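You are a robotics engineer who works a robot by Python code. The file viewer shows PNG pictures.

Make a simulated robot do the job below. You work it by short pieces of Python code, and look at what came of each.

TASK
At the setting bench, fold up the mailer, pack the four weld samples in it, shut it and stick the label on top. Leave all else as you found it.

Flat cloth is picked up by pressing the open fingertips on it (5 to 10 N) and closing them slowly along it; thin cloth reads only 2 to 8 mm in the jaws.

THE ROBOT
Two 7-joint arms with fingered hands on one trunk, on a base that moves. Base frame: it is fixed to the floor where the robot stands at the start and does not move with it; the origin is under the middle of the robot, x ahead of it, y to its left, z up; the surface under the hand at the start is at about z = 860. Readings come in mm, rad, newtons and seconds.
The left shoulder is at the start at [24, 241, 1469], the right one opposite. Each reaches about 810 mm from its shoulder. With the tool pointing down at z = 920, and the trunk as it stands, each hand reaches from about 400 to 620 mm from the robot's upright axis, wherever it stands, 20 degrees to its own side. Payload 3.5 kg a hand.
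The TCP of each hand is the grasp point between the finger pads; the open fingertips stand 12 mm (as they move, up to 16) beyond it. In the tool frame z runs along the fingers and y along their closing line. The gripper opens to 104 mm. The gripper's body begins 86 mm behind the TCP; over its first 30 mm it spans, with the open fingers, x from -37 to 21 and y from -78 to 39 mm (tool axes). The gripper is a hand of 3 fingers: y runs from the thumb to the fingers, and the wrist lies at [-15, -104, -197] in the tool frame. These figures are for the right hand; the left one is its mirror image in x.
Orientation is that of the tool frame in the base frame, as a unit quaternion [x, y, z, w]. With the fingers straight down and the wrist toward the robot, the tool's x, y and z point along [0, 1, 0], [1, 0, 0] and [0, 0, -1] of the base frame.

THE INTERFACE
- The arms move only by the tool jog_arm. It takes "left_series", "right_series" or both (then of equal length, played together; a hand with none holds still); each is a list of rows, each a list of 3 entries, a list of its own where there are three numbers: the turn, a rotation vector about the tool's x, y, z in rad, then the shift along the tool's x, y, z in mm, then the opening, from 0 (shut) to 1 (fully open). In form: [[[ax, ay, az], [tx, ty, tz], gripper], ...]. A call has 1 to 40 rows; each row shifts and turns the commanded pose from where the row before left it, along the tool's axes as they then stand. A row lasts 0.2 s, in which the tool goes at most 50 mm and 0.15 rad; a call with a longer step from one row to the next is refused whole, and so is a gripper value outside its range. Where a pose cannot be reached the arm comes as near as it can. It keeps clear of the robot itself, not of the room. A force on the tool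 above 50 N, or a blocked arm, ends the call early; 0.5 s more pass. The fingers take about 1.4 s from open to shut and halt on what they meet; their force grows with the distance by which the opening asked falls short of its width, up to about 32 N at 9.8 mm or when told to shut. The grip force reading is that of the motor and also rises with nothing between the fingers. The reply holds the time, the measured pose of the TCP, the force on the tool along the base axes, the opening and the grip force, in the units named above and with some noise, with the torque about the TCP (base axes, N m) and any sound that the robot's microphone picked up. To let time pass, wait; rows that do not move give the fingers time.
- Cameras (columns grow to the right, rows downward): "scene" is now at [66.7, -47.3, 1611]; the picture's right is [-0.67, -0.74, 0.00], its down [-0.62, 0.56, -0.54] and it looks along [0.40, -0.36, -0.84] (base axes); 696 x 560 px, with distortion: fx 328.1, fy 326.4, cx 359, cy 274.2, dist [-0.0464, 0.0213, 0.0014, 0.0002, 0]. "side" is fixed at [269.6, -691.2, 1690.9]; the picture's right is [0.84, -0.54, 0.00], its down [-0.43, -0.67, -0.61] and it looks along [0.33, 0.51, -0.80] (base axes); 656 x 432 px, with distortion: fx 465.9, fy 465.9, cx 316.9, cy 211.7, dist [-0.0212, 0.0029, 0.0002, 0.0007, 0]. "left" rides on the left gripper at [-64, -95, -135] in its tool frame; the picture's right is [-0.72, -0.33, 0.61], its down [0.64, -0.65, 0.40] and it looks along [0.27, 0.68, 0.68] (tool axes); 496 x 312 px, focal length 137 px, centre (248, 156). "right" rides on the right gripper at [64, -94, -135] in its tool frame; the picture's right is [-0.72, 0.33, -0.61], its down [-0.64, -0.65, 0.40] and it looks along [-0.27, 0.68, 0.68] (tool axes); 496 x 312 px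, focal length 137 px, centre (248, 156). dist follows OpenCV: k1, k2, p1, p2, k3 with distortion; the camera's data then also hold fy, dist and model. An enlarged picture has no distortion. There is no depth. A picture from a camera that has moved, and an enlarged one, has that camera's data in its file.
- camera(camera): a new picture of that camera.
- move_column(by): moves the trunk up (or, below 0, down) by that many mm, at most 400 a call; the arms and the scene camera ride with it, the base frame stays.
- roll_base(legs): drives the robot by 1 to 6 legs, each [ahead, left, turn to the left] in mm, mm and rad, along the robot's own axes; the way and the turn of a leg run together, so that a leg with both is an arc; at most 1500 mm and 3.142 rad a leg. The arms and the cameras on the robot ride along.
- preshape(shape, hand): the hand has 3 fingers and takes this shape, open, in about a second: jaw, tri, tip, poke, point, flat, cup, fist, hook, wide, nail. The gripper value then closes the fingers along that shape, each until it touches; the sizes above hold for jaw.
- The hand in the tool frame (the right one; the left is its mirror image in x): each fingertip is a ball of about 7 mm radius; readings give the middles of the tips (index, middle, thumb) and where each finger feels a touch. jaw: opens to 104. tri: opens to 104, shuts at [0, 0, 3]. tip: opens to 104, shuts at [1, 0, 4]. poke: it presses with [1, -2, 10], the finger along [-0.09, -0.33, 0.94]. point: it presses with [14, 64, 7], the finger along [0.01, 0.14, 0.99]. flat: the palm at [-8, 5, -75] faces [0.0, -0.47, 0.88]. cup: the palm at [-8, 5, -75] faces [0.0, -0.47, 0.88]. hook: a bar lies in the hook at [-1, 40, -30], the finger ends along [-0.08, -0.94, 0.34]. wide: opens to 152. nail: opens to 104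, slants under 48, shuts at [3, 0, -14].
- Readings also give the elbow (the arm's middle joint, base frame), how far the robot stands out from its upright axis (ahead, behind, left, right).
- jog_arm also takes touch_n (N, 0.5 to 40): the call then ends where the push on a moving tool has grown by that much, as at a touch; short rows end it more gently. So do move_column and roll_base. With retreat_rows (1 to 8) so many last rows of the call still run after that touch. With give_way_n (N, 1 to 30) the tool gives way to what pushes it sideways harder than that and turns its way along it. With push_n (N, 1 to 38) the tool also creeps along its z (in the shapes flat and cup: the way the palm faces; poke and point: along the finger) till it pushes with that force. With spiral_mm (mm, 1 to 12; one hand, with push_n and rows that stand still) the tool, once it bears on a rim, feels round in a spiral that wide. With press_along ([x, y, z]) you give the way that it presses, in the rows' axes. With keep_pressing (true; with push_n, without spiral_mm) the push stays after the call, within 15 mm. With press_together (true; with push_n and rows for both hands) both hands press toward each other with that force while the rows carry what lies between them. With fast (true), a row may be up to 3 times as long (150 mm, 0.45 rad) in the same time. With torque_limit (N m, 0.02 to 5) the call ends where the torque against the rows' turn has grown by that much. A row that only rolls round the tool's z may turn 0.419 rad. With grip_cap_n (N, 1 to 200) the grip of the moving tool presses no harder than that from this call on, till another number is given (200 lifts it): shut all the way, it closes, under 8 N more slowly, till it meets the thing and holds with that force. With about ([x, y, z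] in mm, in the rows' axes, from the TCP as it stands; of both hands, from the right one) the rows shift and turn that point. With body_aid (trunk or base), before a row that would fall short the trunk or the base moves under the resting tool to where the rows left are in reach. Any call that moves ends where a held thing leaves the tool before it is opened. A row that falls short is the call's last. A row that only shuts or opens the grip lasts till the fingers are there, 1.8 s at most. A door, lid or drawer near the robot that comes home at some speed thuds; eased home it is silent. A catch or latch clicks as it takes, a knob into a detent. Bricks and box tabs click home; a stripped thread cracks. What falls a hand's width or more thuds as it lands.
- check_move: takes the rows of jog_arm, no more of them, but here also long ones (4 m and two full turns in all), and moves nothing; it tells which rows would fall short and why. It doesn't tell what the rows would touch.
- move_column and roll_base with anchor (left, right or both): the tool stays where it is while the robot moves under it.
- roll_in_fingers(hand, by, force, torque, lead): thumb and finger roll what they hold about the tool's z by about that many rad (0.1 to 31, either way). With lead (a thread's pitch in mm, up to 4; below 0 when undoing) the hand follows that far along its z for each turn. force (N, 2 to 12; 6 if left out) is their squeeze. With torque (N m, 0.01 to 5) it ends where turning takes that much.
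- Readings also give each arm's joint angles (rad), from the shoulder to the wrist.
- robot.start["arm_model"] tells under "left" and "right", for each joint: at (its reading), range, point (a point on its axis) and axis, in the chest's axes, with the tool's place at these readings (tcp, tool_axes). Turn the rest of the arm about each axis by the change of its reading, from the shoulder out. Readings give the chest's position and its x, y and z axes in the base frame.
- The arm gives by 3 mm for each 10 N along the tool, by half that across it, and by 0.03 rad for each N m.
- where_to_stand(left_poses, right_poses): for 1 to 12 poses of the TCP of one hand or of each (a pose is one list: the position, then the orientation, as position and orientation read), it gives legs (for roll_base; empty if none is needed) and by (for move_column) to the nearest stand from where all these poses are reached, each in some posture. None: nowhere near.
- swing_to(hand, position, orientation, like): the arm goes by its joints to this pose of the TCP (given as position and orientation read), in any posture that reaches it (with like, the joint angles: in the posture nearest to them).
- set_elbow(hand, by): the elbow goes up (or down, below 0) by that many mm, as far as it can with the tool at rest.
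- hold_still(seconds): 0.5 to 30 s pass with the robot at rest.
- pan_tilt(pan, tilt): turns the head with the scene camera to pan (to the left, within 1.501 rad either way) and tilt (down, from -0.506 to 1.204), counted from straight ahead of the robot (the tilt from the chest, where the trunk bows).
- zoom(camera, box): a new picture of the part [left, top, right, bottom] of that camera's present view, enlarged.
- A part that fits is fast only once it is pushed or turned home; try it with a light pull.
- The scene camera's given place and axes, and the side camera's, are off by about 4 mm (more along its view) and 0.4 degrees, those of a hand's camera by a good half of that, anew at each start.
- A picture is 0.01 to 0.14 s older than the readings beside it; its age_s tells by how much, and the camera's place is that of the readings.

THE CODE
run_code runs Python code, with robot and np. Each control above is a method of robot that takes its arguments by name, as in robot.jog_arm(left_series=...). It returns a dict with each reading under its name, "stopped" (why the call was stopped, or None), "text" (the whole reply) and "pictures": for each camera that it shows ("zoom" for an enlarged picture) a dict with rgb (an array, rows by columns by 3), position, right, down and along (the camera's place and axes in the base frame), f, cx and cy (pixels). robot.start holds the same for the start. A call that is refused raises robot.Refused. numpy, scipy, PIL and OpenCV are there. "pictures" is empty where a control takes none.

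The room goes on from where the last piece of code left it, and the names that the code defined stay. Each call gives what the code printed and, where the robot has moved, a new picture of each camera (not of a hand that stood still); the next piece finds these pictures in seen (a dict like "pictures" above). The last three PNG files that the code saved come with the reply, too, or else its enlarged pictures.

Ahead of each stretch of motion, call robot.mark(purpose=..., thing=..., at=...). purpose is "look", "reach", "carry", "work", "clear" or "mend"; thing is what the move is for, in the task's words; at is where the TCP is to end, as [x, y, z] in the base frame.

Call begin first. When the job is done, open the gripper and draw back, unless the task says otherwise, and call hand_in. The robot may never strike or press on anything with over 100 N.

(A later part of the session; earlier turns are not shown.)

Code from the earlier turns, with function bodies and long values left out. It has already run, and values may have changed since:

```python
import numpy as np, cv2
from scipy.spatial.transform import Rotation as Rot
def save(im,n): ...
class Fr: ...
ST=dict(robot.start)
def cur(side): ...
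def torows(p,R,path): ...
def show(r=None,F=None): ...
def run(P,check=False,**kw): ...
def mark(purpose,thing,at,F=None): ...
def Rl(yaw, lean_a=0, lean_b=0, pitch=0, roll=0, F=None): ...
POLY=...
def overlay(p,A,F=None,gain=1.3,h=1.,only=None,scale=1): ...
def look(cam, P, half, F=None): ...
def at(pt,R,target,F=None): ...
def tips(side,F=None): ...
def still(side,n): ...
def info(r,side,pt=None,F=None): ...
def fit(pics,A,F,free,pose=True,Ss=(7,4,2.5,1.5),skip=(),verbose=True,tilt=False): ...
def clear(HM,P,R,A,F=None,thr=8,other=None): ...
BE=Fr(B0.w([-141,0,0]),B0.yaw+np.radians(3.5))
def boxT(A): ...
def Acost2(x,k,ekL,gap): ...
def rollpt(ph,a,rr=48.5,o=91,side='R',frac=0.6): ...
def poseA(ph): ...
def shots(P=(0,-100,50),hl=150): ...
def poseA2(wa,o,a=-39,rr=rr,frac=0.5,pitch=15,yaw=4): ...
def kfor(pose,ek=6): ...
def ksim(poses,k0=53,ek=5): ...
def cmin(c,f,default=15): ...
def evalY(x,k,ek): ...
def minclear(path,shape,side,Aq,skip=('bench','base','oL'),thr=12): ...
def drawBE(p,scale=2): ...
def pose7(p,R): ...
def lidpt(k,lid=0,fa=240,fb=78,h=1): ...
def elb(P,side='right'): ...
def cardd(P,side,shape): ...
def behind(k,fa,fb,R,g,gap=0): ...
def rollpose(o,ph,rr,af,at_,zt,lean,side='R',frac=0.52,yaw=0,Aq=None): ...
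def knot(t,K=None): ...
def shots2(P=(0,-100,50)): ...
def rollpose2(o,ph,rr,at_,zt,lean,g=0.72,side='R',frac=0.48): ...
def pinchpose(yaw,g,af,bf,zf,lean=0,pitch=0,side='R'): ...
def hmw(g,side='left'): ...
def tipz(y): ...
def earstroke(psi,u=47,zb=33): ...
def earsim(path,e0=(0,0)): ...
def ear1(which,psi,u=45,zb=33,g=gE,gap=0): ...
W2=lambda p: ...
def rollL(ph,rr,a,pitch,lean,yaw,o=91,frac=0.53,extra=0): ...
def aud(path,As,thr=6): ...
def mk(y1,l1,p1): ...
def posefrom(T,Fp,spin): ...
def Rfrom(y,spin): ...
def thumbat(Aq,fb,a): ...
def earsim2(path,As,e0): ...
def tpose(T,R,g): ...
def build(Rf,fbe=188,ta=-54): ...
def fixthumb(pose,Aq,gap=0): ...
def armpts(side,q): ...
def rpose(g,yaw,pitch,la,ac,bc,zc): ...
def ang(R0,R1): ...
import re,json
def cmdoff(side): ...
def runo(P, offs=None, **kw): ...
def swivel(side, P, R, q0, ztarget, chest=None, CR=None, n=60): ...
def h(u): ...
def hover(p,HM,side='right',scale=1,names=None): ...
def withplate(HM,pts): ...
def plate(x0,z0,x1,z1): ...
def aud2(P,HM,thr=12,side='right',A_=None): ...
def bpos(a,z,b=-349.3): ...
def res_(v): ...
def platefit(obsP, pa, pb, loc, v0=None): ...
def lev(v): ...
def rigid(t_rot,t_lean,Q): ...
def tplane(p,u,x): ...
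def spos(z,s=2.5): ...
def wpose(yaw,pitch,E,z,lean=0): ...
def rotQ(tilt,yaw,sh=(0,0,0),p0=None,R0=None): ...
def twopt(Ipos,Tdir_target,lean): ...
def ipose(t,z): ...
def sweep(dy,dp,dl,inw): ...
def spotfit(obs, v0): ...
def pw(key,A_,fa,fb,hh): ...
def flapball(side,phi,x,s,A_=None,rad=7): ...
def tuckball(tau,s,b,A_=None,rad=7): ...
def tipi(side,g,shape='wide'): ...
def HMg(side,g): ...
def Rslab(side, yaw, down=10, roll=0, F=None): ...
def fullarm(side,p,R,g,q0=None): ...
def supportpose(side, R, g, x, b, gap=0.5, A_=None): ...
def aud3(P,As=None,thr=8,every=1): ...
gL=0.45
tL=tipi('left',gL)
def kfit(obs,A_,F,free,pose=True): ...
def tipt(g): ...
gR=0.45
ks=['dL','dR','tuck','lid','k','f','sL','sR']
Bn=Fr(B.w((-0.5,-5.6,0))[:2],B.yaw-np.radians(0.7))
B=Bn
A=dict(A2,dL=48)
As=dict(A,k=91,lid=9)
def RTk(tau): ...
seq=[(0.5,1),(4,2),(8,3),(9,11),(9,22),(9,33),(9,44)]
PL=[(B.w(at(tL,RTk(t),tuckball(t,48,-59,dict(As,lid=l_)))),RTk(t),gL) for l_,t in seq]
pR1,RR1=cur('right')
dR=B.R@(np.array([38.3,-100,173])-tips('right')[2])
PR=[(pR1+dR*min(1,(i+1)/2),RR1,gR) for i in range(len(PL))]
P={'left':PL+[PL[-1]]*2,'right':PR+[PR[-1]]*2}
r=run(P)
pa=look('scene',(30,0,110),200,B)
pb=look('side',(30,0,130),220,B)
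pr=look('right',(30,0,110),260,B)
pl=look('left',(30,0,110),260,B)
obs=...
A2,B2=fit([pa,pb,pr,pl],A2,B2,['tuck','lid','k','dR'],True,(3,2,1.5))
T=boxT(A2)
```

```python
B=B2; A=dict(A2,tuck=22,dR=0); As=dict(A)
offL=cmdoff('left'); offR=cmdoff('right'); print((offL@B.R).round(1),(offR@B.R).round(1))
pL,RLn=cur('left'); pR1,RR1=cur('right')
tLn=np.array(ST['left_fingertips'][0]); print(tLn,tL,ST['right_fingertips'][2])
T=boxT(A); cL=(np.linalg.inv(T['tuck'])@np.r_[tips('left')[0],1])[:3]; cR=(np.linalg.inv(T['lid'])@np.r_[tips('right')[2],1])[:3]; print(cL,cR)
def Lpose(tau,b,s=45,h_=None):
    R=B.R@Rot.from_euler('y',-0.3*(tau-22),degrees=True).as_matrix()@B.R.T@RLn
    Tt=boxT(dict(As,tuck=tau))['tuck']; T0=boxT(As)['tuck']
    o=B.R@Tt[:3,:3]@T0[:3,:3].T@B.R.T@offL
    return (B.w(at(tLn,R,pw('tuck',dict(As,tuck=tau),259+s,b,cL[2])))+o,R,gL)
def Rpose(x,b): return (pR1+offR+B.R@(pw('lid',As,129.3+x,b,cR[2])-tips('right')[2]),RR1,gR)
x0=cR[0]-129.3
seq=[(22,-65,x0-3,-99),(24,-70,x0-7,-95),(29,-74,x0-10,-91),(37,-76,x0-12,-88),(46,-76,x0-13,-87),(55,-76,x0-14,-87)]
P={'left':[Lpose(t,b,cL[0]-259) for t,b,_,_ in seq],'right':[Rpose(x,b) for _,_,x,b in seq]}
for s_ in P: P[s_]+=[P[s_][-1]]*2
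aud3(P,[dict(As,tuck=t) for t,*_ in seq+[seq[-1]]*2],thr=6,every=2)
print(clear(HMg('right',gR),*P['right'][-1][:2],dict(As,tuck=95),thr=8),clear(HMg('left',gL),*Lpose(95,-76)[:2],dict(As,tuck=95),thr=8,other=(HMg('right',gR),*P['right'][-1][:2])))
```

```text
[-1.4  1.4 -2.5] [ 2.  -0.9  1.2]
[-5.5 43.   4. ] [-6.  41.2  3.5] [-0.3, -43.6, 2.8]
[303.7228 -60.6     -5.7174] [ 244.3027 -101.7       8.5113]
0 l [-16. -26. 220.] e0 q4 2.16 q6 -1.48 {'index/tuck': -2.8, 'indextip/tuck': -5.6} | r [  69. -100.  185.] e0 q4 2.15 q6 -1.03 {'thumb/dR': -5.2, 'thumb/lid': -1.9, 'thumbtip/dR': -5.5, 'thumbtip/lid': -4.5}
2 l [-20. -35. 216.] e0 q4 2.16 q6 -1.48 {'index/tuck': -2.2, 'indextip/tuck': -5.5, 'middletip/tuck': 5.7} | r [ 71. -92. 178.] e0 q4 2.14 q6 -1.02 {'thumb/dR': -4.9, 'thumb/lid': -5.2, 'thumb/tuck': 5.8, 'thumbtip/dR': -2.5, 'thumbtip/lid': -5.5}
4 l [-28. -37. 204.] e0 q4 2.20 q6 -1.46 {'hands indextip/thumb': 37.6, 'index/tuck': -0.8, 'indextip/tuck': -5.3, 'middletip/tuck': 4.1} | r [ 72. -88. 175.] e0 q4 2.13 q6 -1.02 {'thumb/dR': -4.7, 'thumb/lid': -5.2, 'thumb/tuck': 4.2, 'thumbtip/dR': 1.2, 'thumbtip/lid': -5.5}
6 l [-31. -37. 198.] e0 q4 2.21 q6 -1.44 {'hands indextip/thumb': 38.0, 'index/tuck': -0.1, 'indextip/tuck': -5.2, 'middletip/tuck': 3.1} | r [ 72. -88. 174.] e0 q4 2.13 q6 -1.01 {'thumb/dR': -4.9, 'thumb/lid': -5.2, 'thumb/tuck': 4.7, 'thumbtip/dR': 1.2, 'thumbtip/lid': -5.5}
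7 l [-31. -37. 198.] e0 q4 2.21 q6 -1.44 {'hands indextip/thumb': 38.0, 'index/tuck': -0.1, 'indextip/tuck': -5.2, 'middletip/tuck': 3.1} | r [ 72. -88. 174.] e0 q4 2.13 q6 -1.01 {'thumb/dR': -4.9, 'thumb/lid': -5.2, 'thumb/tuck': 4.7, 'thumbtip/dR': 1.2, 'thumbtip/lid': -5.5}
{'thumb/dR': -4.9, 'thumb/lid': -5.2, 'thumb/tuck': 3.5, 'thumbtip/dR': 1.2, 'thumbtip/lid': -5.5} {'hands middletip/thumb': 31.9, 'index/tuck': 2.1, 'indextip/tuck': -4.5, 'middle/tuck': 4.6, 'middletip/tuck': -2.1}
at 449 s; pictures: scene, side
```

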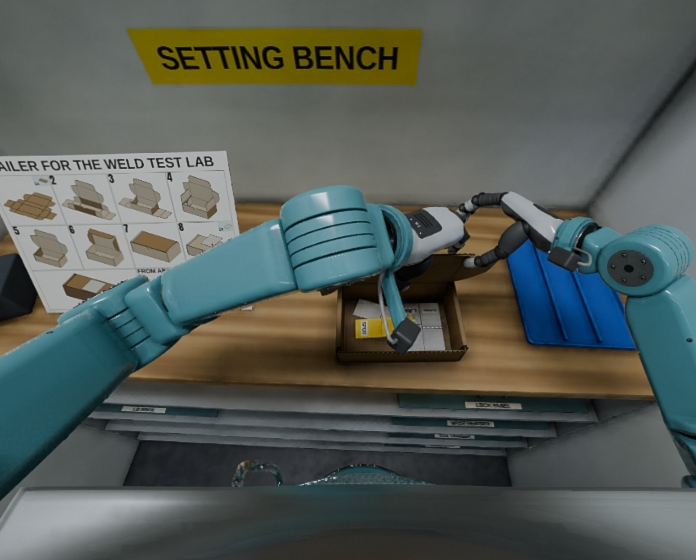

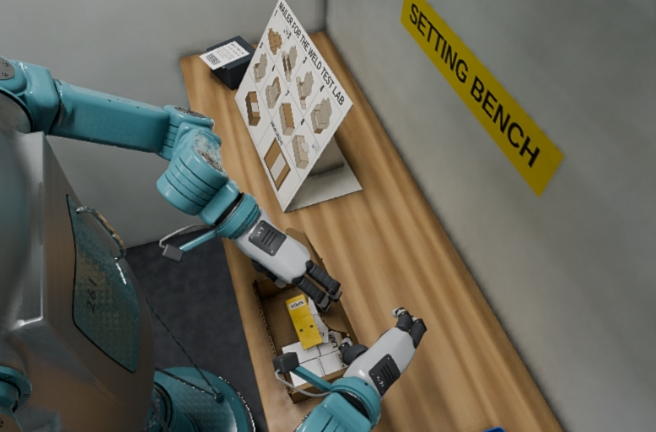

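```python
tRn=np.array(ST['right_fingertips'][2]); th0=tips('right')[2]
def Rpose(x,b,la):
    R=B.R@Rot.from_euler('y',-la,degrees=True).as_matrix()@B.R.T@RR1
    return (B.w(at(tRn,R,pw('lid',As,129.3+x,b,cR[2])))+offR,R,gR)
P={'left':[Lpose(t,b,cL[0]-259) for t,b,_,_ in seq],'right':[Rpose(x,b,min(7,1.5*(i+1))) for i,(_,_,x,b) in enumerate(seq)]}
for s_ in P: P[s_]+=[P[s_][-1]]*2
r=runo(P,{'left':offL,'right':offR}); show(r); info(r,'left'); info(r,'right')
pa=look('scene',(30,0,110),200,B); pb=look('side',(30,0,130),220,B); pr=look('right',(30,0,110),260,B); pl=look('left',(30,0,110),260,B)
A2,B2=fit([pa,pb,pr,pl],dict(As,tuck=53),B,['tuck','lid'],True,(5,3,2)); print(B.l(B2.o).round(1),np.degrees(B2.yaw-B.yaw))
save(overlay(pa,A2,B2,only=ks),'a.png'); save(overlay(pr,A2,B2,only=ks,scale=1.5),'b.png')
```

```text
left_mean force: [2.34, 3.24, 5.05]
   left_touch: [[-9.9, 42.7, 9.5], -, -]
   right_mean force: [-3.61, -1.94, -0.31]
   right_touch: [-, -, [0.1, -35.8, 3.7]]
left [-29.2 -35.8 200.5] F [1.7 4.3 5.7] w 67.9 gf 0.2 elb [-126.  329.  226.] q [ 0.89  0.18 -1.3   2.21  0.1  -1.44  0.6 ]
right [ 68.4 -88.2 179.2] F [-2.7 -2.1 -1. ] w 66.9 gf 0.1 elb [-321. -313.  162.] q [ 0.11  0.48 -0.12  2.15  0.8  -0.88  0.42]
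left tips [[-10.6, -72.3, 210.0], [2.7, -61.3, 214.7], [-49.2, -3.2, 183.0]] touch [[-9.9, 42.7, 9.5], None, None] meanF [1.6  3.66 5.05] 
right tips [[105.8, -80.1, 195.7], [109.9, -93.0, 185.4], [29.5, -88.6, 159.8]] touch [None, None, [0.1, -35.8, 3.7]] meanF [-3.12 -2.66 -0.31] 
fit n 107 med 0.9 pose in B0 [-31.4 -19.7] yaw 6.62 {'tuck': 61.7, 'lid': 8.4}
[-1.7  1.6  0. ] 0.3826140032581769
at 452 s; pictures: scene, right, left, side, a.png, b.png
```

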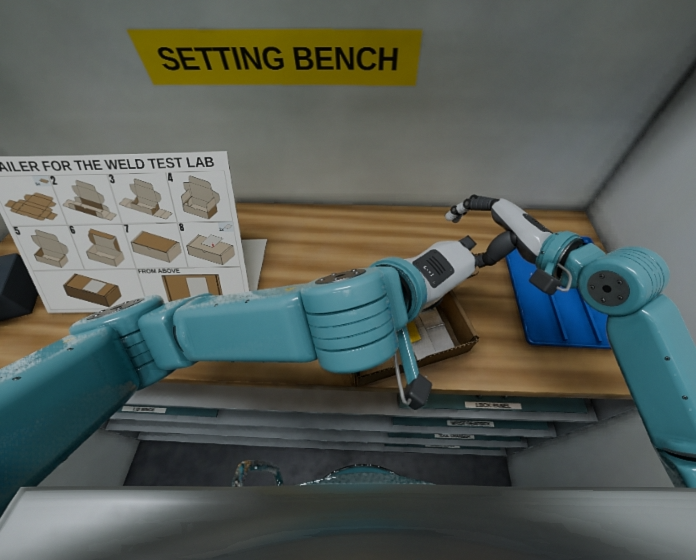

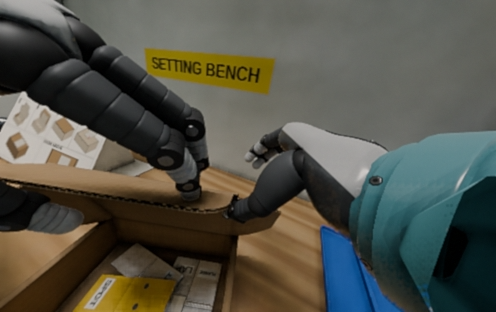

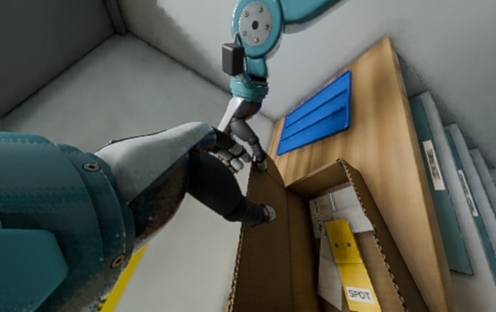

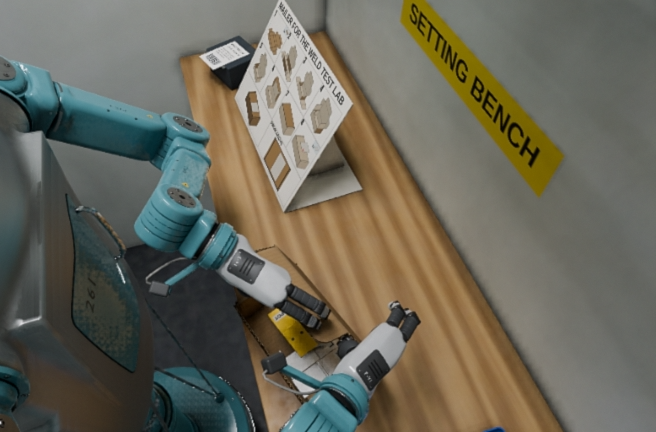

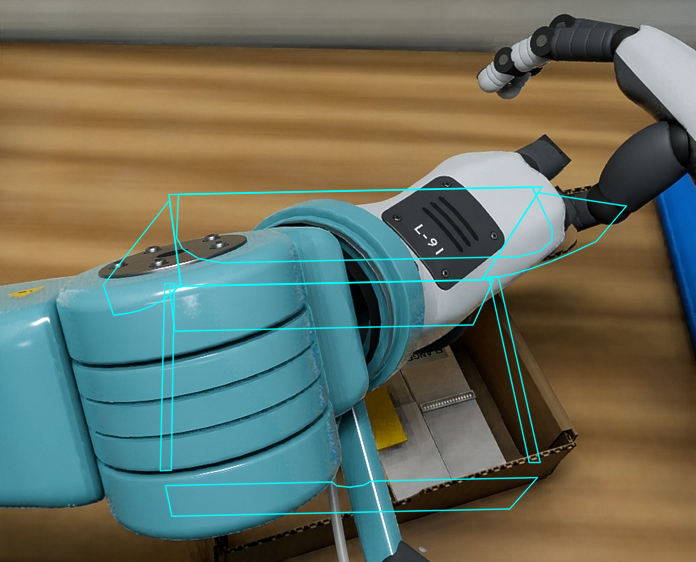

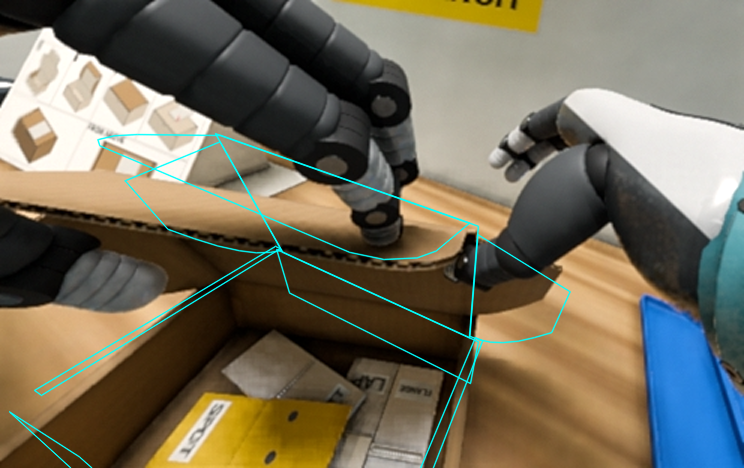

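```python
pa=look('scene',(-20,0,70),190,B); pb=look('side',(-10,0,90),190,B); pl=look('left',(0,-30,70),200,B)
save(np.clip(pa['rgb']*1.3,0,255).astype(np.uint8),'a.png'); save(np.clip(pb['rgb']*1.3,0,255).astype(np.uint8),'b.png'); save(cv2.resize(pl['rgb'],None,fx=1.5,fy=1.5,interpolation=cv2.INTER_CUBIC),'c.png')
```

```text
at 452 s; pictures: a.png, b.png, c.png
```

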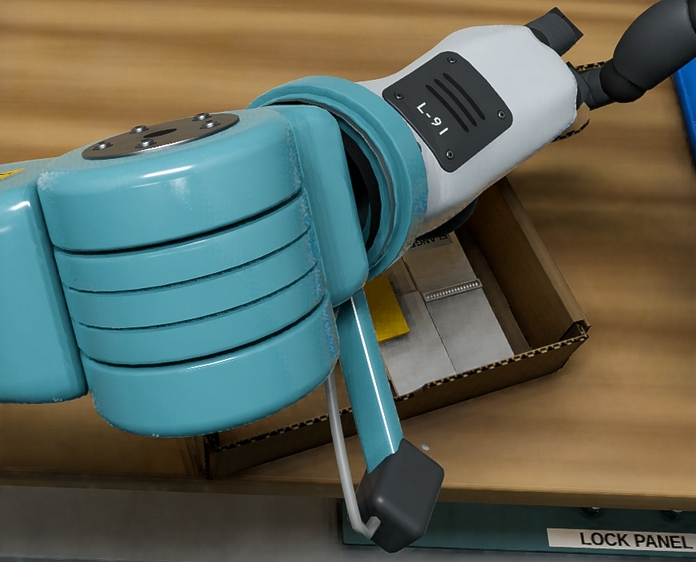

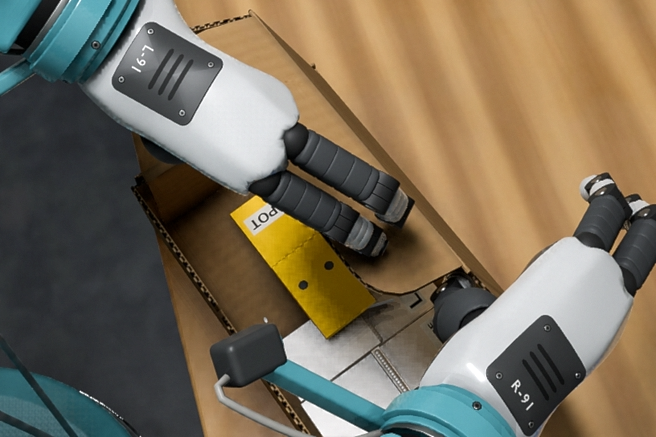

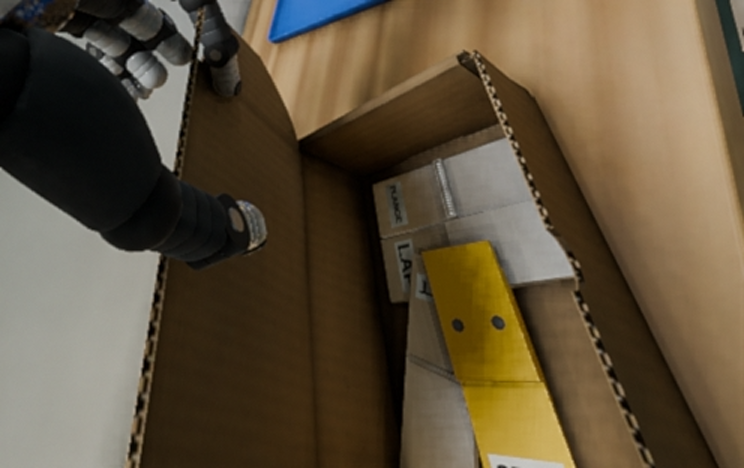

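```python
obs=[(pa,'f',(-129.5,-104.5),(584,339)),(pa,'f',(-66.5,-104.5),(560,370)),(pa,'f',(-129.5,104.5),(211,452)),(pb,'f',(-129.5,104.5),(134,187)),(pb,'lid',(259,97),(252,12)),(pb,'lid',(259,-97),(465,268)),(pb,'tuck',(316.5,-70),(366,285)),
(pl,'f',(-129.5,-104.5),(476/1.5,55/1.5)),(pl,'f',(-66.5,-104.5),(534/1.5,97/1.5)),(pl,'lid',(129.3,-97),(302/1.5,148/1.5))]
A2,B2=kfit(obs,dict(As,tuck=55,lid=12),Fr(B.w((-20,0,0))[:2],B.yaw+np.radians(17)),['tuck','lid','k','f'])
pr=look('right',(0,0,110),260,B)
A2,B2=fit([pa,pb,pr,pl],A2,B2,['tuck','lid','k','dR','f'],True,(3,2,1.5)); print(B.l(B2.o).round(1),np.degrees(B2.yaw-B.yaw),'BE',BE.l(B2.o).round(1),np.degrees(B2.yaw-BE.yaw))
save(overlay(pb,A2,B2,only=ks),'a.png'); save(overlay(pr,A2,B2,only=ks,scale=1.5),'b.png'); save(overlay(pl,A2,B2,only=ks,scale=1.5),'c.png')
T=boxT(A2)
for s_,i,k in(('left',0,'tuck'),('right',2,'lid')): print(s_,tips(s_,B2)[i],(np.linalg.inv(T[k])@np.r_[tips(s_,B2)[i],1])[:3].round(1),(np.array(r[s_+'_mean force'])@B2.R).round(2))
print([BE.l(B2.w((a_,b_,0)))[:2].round(0) for a_,b_ in POLY['base']])
```

```text
res [ 1. -1. -6.  0.  3. -2. -0.  0.  0. -1.  3.  3. -9. -0.  0. -1.  0.  3.  0.  4.] {'tuck': np.float64(54.8), 'lid': np.float64(16.5), 'k': np.float64(93.0), 'f': np.float64(83.8)} [-12.4  -7.9   0. ] 16.0
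fit n 130 med 0.09 pose in B0 [-41.3 -30.8] yaw 22.36 {'tuck': 51.6, 'lid': 12.2, 'k': 95.0, 'dR': 1.2, 'f': 86.9}
[-12.8  -8.3   0. ] 16.123024528612973 BE [ 97.6 -36.8   0. ] 18.859391670919038
left [-15.6 -62.1 210. ] [302.9 -62.1  -6.1] [2.56 3.07 5.05]
right [ 18.4 -88.9 159.8] [233.8 -88.9  13.3] [-3.74 -1.69 -0.31]
[array([  69., -160.]), array([-0., 43.]), array([126.,  86.]), array([ 195., -117.])]
at 452 s; pictures: a.png, b.png, c.png
```

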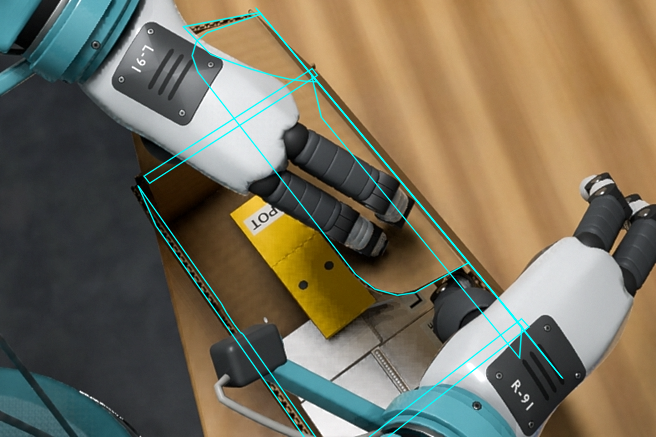

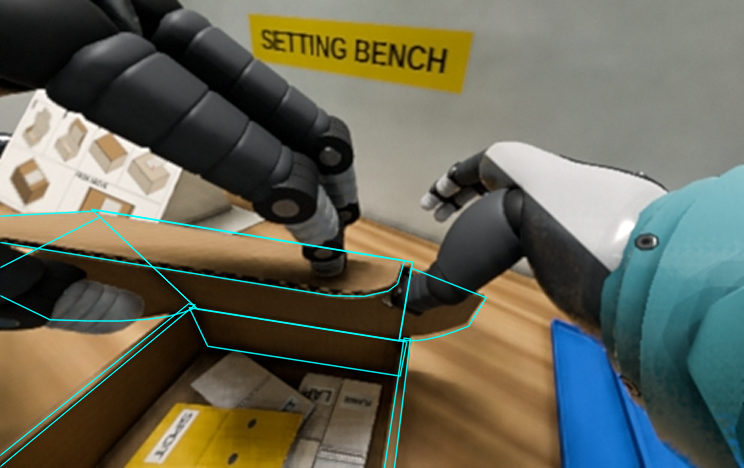

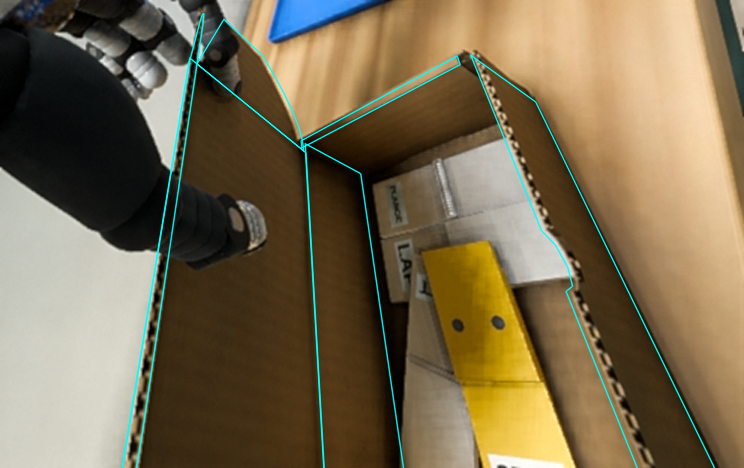

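```python
B=B2; A=dict(A2,tuck=52,dR=0,f=85,k=94,lid=13.5); As=dict(A)
offL=cmdoff('left'); offR=cmdoff('right'); print((offL@B.R).round(1),(offR@B.R).round(1))
pL,RLn=cur('left'); pR1,RR1=cur('right'); tLn=np.array(ST['left_fingertips'][0]); tRn=np.array(ST['right_fingertips'][2]); print(tLn,tRn)
T=boxT(A); cL=(np.linalg.inv(T['tuck'])@np.r_[tips('left')[0],1])[:3]; print(cL)
def Lp(tau,lid,k,b,s=45,pre=2.5,dla=None):
    A_=dict(As,tuck=tau,lid=lid,k=k); dla=0.33*((tau+lid+k)-(52+13.5+94)) if dla is None else dla
    R=B.R@Rot.from_euler('y',-dla,degrees=True).as_matrix()@B.R.T@RLn
    return (B.w(at(tL,R,pw('tuck',A_,259+s,b,-6.3+pre+1.5))),R,gL)
print(B.l(pL+offL),B.l(Lp(52,13.5,94,-66)[0]))
seq=[(55,13.5,94,-61),(63,13.5,94,-59),(73,13,94,-58),(83,12,94,-58)]
P={'left':[Lp(*s_) for s_ in seq]}
oR=offR@B.R
P['right']=[(pR1+B.R@np.array([oR[0],-1.5*min(i+1,2),0]),RR1,gR) for i in range(len(seq))]
for s_ in P: P[s_]+=[P[s_][-1]]*2
aud3(P,[dict(As,tuck=t,lid=l_,k=k_) for t,l_,k_,_ in seq+[seq[-1]]*2],thr=6,every=1)
```

```text
[-1.9 -0.8 -2.9] [ 1.8 -0.5  0.7]
[-6.4 41.4  3.9] [ -1.1 -43.3   3.1]
[303.2001 -62.1     -6.6619]
[-25.308  -22.6989 197.6246] [-25.8214 -26.1888 196.3129]
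0 l [-27. -21. 194.] e0 q4 2.21 q6 -1.44 {'hands indextip/thumb': 38.0, 'index/tuck': 0.1, 'indextip/tuck': -5.2, 'middletip/tuck': 3.6} | r [  58. -101.  179.] e0 q4 2.15 q6 -0.88 {'thumb/dR': 2.8, 'thumb/lid': 2.0, 'thumb/tuck': 5.8, 'thumbtip/dR': 2.9, 'thumbtip/lid': 0.6}
1 l [-28. -19. 188.] e0 q4 2.22 q6 -1.43 {'index/tuck': 0.4, 'indextip/tuck': -5.2, 'middletip/tuck': 2.3} | r [  58. -102.  179.] e0 q4 2.15 q6 -0.88 {'thumb/dR': 2.3, 'thumb/lid': 2.0, 'thumb/tuck': 5.9, 'thumbtip/dR': 2.0, 'thumbtip/lid': 0.6}
2 l [-28. -18. 180.] e0 q4 2.21 q6 -1.42 {'hands indextip/thumb': 39.1, 'index/tuck': 0.8, 'indextip/tuck': -5.2, 'middletip/tuck': 0.7} | r [  58. -102.  179.] e0 q4 2.15 q6 -0.88 {'thumb/dR': 3.3, 'thumb/lid': 2.9, 'thumb/tuck': 4.7, 'thumbtip/dR': 2.9, 'thumbtip/lid': 1.6}
3 l [-25. -18. 173.] e0 q4 2.20 q6 -1.40 {'hands indextip/thumb': 36.5, 'index/tuck': 1.1, 'indextip/tuck': -5.2, 'middle/tuck': 5.9, 'middletip/tuck': -0.8} | r [  58. -102.  179.] e0 q4 2.15 q6 -0.88 {'thumb/dR': 5.1, 'thumb/lid': 4.9, 'thumb/tuck': 3.6, 'thumbtip/dR': 4.5, 'thumbtip/lid': 3.4}
4 l [-25. -18. 173.] e0 q4 2.20 q6 -1.40 {'hands indextip/thumb': 36.5, 'index/tuck': 1.1, 'indextip/tuck': -5.2, 'middle/tuck': 5.9, 'middletip/tuck': -0.8} | r [  58. -102.  179.] e0 q4 2.15 q6 -0.88 {'thumb/dR': 5.1, 'thumb/lid': 4.9, 'thumb/tuck': 3.6, 'thumbtip/dR': 4.5, 'thumbtip/lid': 3.4}
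5 l [-25. -18. 173.] e0 q4 2.20 q6 -1.40 {'hands indextip/thumb': 36.5, 'index/tuck': 1.1, 'indextip/tuck': -5.2, 'middle/tuck': 5.9, 'middletip/tuck': -0.8} | r [  58. -102.  179.] e0 q4 2.15 q6 -0.88 {'thumb/dR': 5.1, 'thumb/lid': 4.9, 'thumb/tuck': 3.6, 'thumbtip/dR': 4.5, 'thumbtip/lid': 3.4}
at 452 s; pictures: scene, side
```

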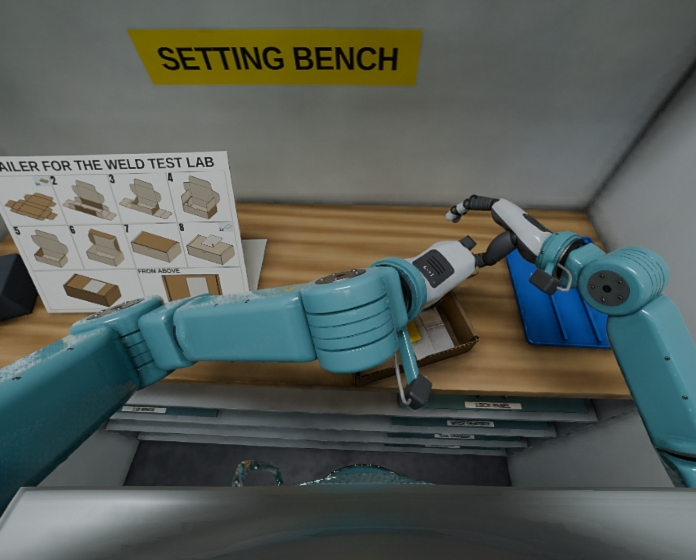

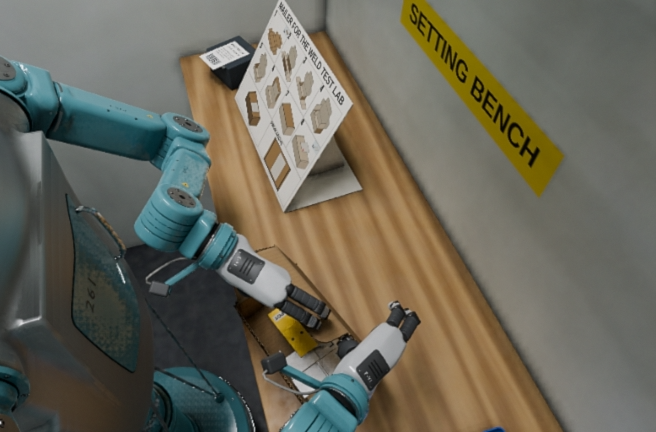

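```python
def Lp(tau,lid,k,b,s=45,pre=2.5,dla=None):
    A_=dict(As,tuck=tau,lid=lid,k=k); dla=0.5*((tau+lid+k)-(52+13.5+94)) if dla is None else dla
    R=B.R@Rot.from_euler('y',-dla,degrees=True).as_matrix()@B.R.T@RLn
    return (B.w(at(tL,R,pw('tuck',A_,259+s,b,-6.3+pre+1.5))),R,gL)
P['left']=[Lp(*s_) for s_ in seq+[seq[-1]]*2]
aud3({'left':P['left'][3:4]},dict(As,tuck=83,lid=12),thr=10)
r=runo(P,{'left':offL,'right':offR}); show(r); info(r,'left'); info(r,'right')
def state(A0,free,F=None,Ss=(4,2.5,1.5),cams=('scene','side','right','left'),pose=True):
    global pa,pb,pr,pl
    F=F or B; pa=look('scene',(0,0,90),200,F); pb=look('side',(0,0,110),210,F); pr=look('right',(10,0,110),260,F); pl=look('left',(10,0,100),260,F)
    D=dict(scene=pa,side=pb,right=pr,left=pl)
    A2,B2=fit([D[c] for c in cams],A0,F,free,pose,Ss); print('shift',B.l(B2.o).round(1),round(np.degrees(B2.yaw-B.yaw),1),'BE',BE.l(B2.o).round(1),round(np.degrees(B2.yaw-BE.yaw),1))
    return A2,B2
A2,B2=state(dict(As,tuck=82,lid=12.5),['tuck','lid'])
save(overlay(pb,A2,B2,only=ks),'a.png'); save(overlay(pr,A2,B2,only=ks,scale=1.5),'b.png'); save(overlay(pl,A2,B2,only=ks,scale=1.5),'c.png')
```

```text
0 l [-24. -18. 173.] e0 q4 2.19 q6 -1.40 {'hands indextip/thumb': 33.0, 'index/tuck': 0.9, 'indextip/tuck': -5.2, 'middle/tuck': 7.0, 'middletip/tuck': 0.5, 'thumb/tuck': 6.6}
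   left_touch: [[-9.9, 46.9, 10.8], -, -]
   left hand out of reach, approached as far as the arm can: row 4 (row 4: the arm would meet the robot's body; short by 7.0 mm and 0.07 rad)
   right_touch: [-, -, [3.2, -37.3, 4.1]]
left [-27.2 -19.3 186.6] F [ 1.7 -1.6  6.3] w 69.3 gf 0.1 elb [-24. 365. 220.] q [ 0.86  0.2  -1.42  2.22 -0.11 -1.42  0.58]
right [  56.8 -102.3  178.3] F [-3.1 -0.3  0.8] w 68.2 gf 0.0 elb [-383. -206.  160.] q [ 0.11  0.48 -0.12  2.15  0.81 -0.88  0.42]
left tips [[-20.6, -62.4, 197.7], [-6.1, -52.7, 204.2], [-34.4, 17.6, 167.6]] touch [[-9.9, 46.9, 10.8], None, None] meanF None 
right tips [[94.9, -104.9, 194.9], [95.3, -118.4, 184.5], [20.9, -90.6, 160.3]] touch [None, None, [3.2, -37.3, 4.1]] meanF None 
fit n 157 med 0.17 pose in B0 [-39.6 -29.1] yaw 22.65 {'tuck': 69.5, 'lid': 14.0}
shift [2.3 0.9 0. ] 0.3 BE [ 99.5 -35.2   0. ] 19.2
at 453 s; pictures: scene, left, side, a.png, b.png, c.png
```

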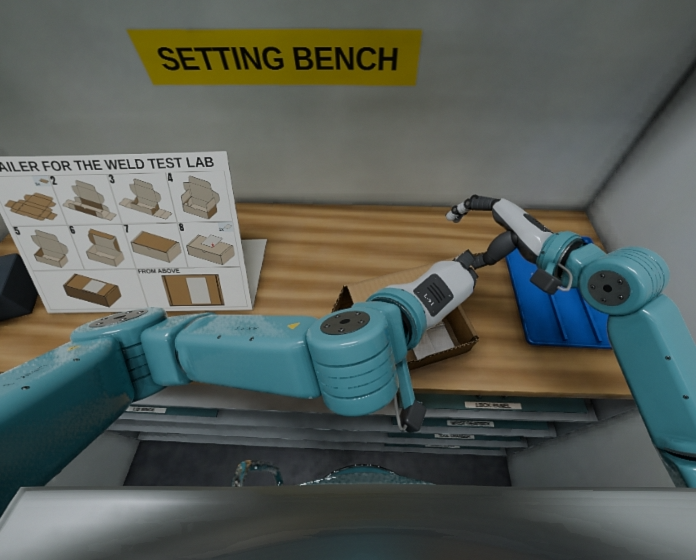

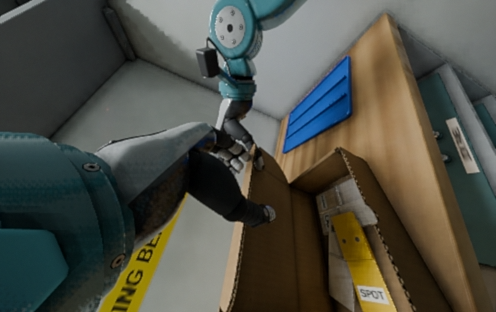

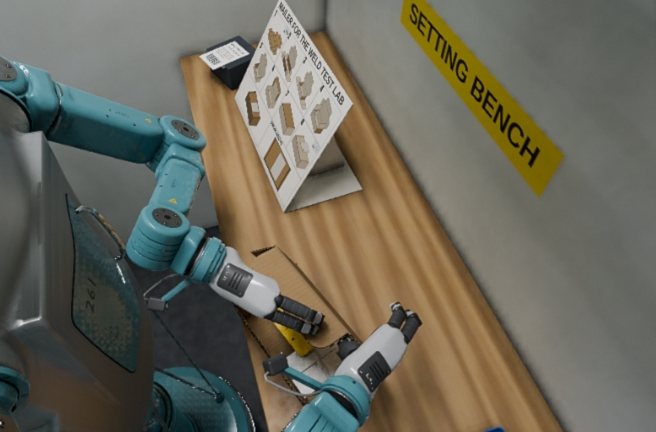

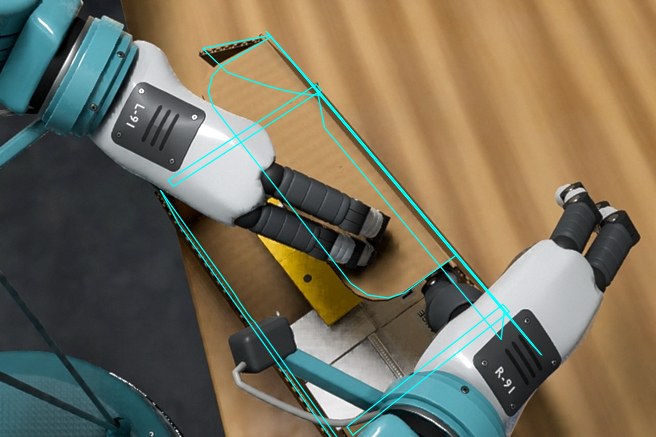

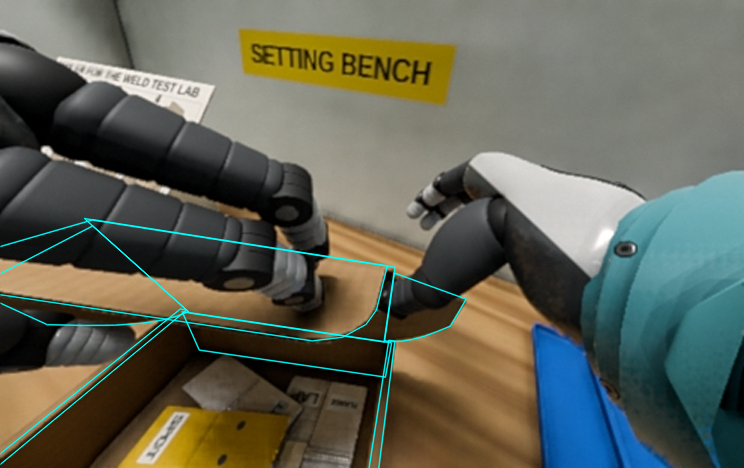

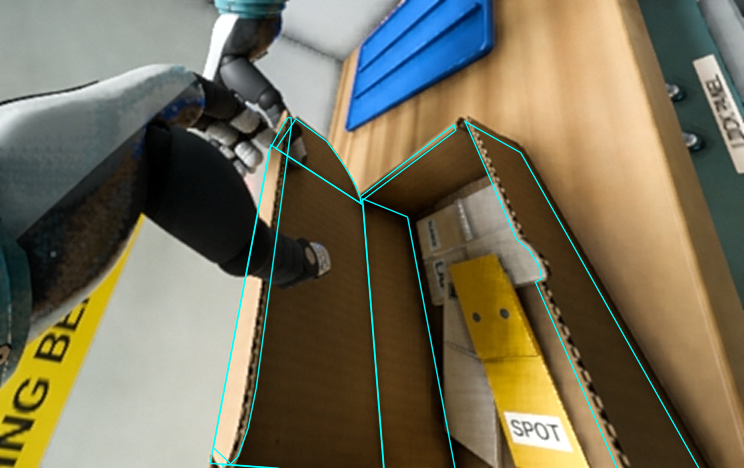

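```python
def cmdtips(side):
    t=robot.check_move(**{side+'_series':still(side,1)})['text']
    m=re.search(side+r' fingertips at the last pose.*?: (\[\[.*\]\])',t); return B.l(np.array(json.loads(m.group(1))))
print(cmdtips('left')-tips('left'))
offL=cmdoff('left'); offR=cmdoff('right'); pL,RLn=cur('left'); pR1,RR1=cur('right')
B=B2; As=dict(A2); T=boxT(As); print((np.linalg.inv(T['tuck'])@np.r_[tips('left')[0],1])[:3], tips('left'))
def Lp(tau,lid,k,b,s=45,pre=2.5,R=None):
    R=RLn if R is None else R
    return (B.w(at(tL,R,pw('tuck',dict(As,tuck=tau,lid=lid,k=k),259+s,b,-6.3+pre+1.5))),R,gL)
seq=[(75,13,94,-62),(83,11,94,-62),(91,7.5,94,-62),(98,4,93.5,-62),(104,0.5,93,-62),(108,-1.5,92.5,-62)]
P={'left':[Lp(*s_,s=46) for s_ in seq]}
print([B.l(p_+R_@tL).round(1) for p_,R_,_ in P['left']])
aud3(P,[dict(As,tuck=t,lid=l_,k=k_) for t,l_,k_,_ in seq],thr=6)
for t,l_,k_,_ in seq: print(clear(HMg('right',gR),pR1,RR1,dict(As,tuck=t,lid=l_,k=k_),thr=8))
print(robot.check_move(left_series=torows(pL+offL,RLn,P['left']))['text'])
```

```text
[[ 1.2486  1.1746 -3.7   ]
 [-0.5895  0.6221 -5.2   ]
 [ 0.5513  1.367  -3.6   ]]
[304.696 -63.3    -7.692] [[-23.2 -63.3 197.7]
 [ -8.6 -53.6 204.2]
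 [-36.5  16.9 167.6]]
[array([-21.9, -62. , 189.4]), array([-17.5, -62. , 185.8]), array([ -9.4, -62. , 184. ]), array([  0.5, -62. , 183.2]), array([ 10.4, -62. , 182.5]), array([ 16.9, -62. , 181.6])]
0 l [-28. -22. 178.] e0 q4 2.20 q6 -1.39 {'hands indextip/thumb': 35.1, 'index/tuck': 0.8, 'indextip/tuck': -5.2, 'middletip/tuck': 0.6}
1 l [-23. -22. 175.] e0 q4 2.19 q6 -1.37 {'hands indextip/thumb': 31.9, 'index/tuck': 1.1, 'indextip/tuck': -5.2, 'middle/tuck': 5.8, 'middletip/tuck': -1.0}
2 l [-15. -22. 173.] e0 q4 2.17 q6 -1.34 {'hands indextip/thumb': 28.0, 'index/tuck': 1.3, 'indextip/tuck': -5.2, 'middle/tuck': 4.6, 'middletip/tuck': -2.2}
3 l [ -5. -22. 172.] e0 q4 2.16 q6 -1.31 {'hands indextip/thumb': 24.8, 'index/tuck': 1.4, 'indextip/tuck': -5.2, 'middle/tuck': 3.8, 'middletip/tuck': -3.0}
4 l [  4. -22. 171.] e0 q4 2.14 q6 -1.28 {'hands indextip/thumb': 22.8, 'index/tuck': 1.4, 'indextip/tuck': -5.2, 'middle/tuck': 3.3, 'middletip/tuck': -3.5}
5 l [ 11. -22. 170.] e0 q4 2.13 q6 -1.26 {'hands indextip/thumbtip': 22.0, 'index/tuck': 1.5, 'indextip/tuck': -5.2, 'middle/tuck': 2.9, 'middletip/tuck': -3.9}
{'thumb/dR': 6.7, 'thumb/lid': 6.6, 'thumb/tuck': 5.6, 'thumbtip/dR': 5.8, 'thumbtip/lid': 5.2}
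{'thumb/tuck': 4.9}
{'thumb/tuck': 4.0}
{'thumb/tuck': 3.7}
{'thumb/tuck': 4.5}
{'thumb/tuck': 5.8}
every row is in reach
left fingertips at the last pose, as now bent (base frame): [[453.0, -465.0, 1042.0], [466.0, -455.0, 1048.0], [433.0, -386.0, 1013.0]]
at 453 s; pictures: scene, side
```

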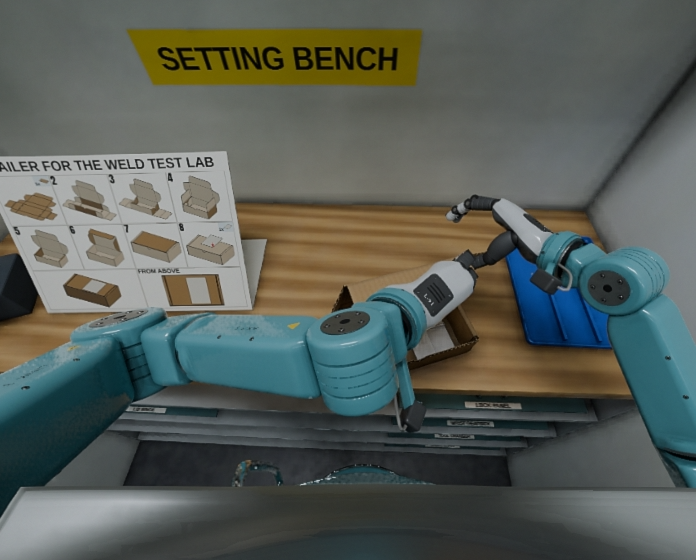

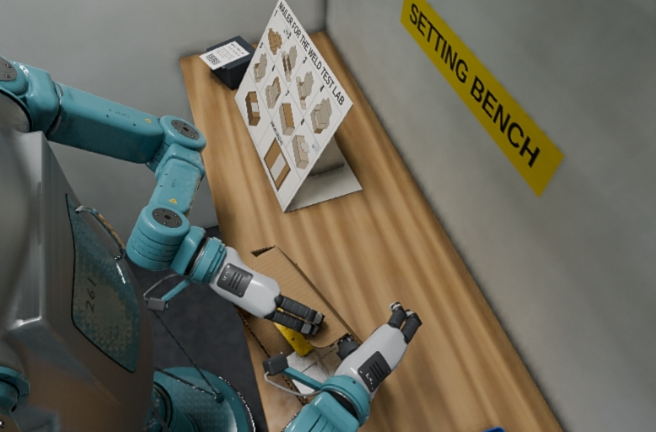

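```python
P['left']+=[P['left'][-1]]*2
r=runo(P,{'left':offL}); show(r); info(r,'left'); info(r,'right')
A2,B2=state(dict(As,tuck=105,lid=-1,k=92.5),['tuck','lid','k'])
save(overlay(pb,A2,B2,only=ks),'a.png'); save(overlay(pr,A2,B2,only=ks,scale=1.5),'b.png'); save(overlay(pl,A2,B2,only=ks,scale=1.5),'c.png')
```

```text
left_mean force: [-2.12, 0.26, 5.99]
   left_touch: [[-8.9, 40.8, 12.5], [9.6, 42.2, 12.1], -]
   right_mean force: [0.09, -0.06, -0.35]
left [  8.8 -21.9 175.1] F [-2.   0.   6.6] w 67.8 gf 0.0 elb [-13. 379. 231.] q [ 0.89  0.26 -1.39  2.13 -0.05 -1.27  0.58]
right [  53.9 -102.8  179. ] F [-0.2 -1.   0. ] w 68.1 gf 0.0 elb [-383. -203.  162.] q [ 0.11  0.48 -0.12  2.15  0.8  -0.88  0.42]
left tips [[14.5, -60.6, 185.1], [29.2, -56.1, 192.8], [1.1, 14.7, 156.2]] touch [[-8.9, 40.8, 12.5], [9.6, 42.2, 12.1], None] meanF [-2.09  0.42  5.99] 
right tips [[92.0, -105.8, 195.6], [92.2, -119.3, 185.3], [17.7, -91.0, 160.3]] touch None meanF [ 0.09 -0.07 -0.35] 
fit n 198 med 0.05 pose in B0 [-39.6 -29.3] yaw 22.84 {'tuck': 106.5, 'lid': -7.7, 'k': 97.9}
shift [-0.1 -0.2  0. ] 0.2 BE [ 99.4 -35.4   0. ] 19.3
at 455 s; pictures: scene, left, side, a.png, b.png, c.png
```

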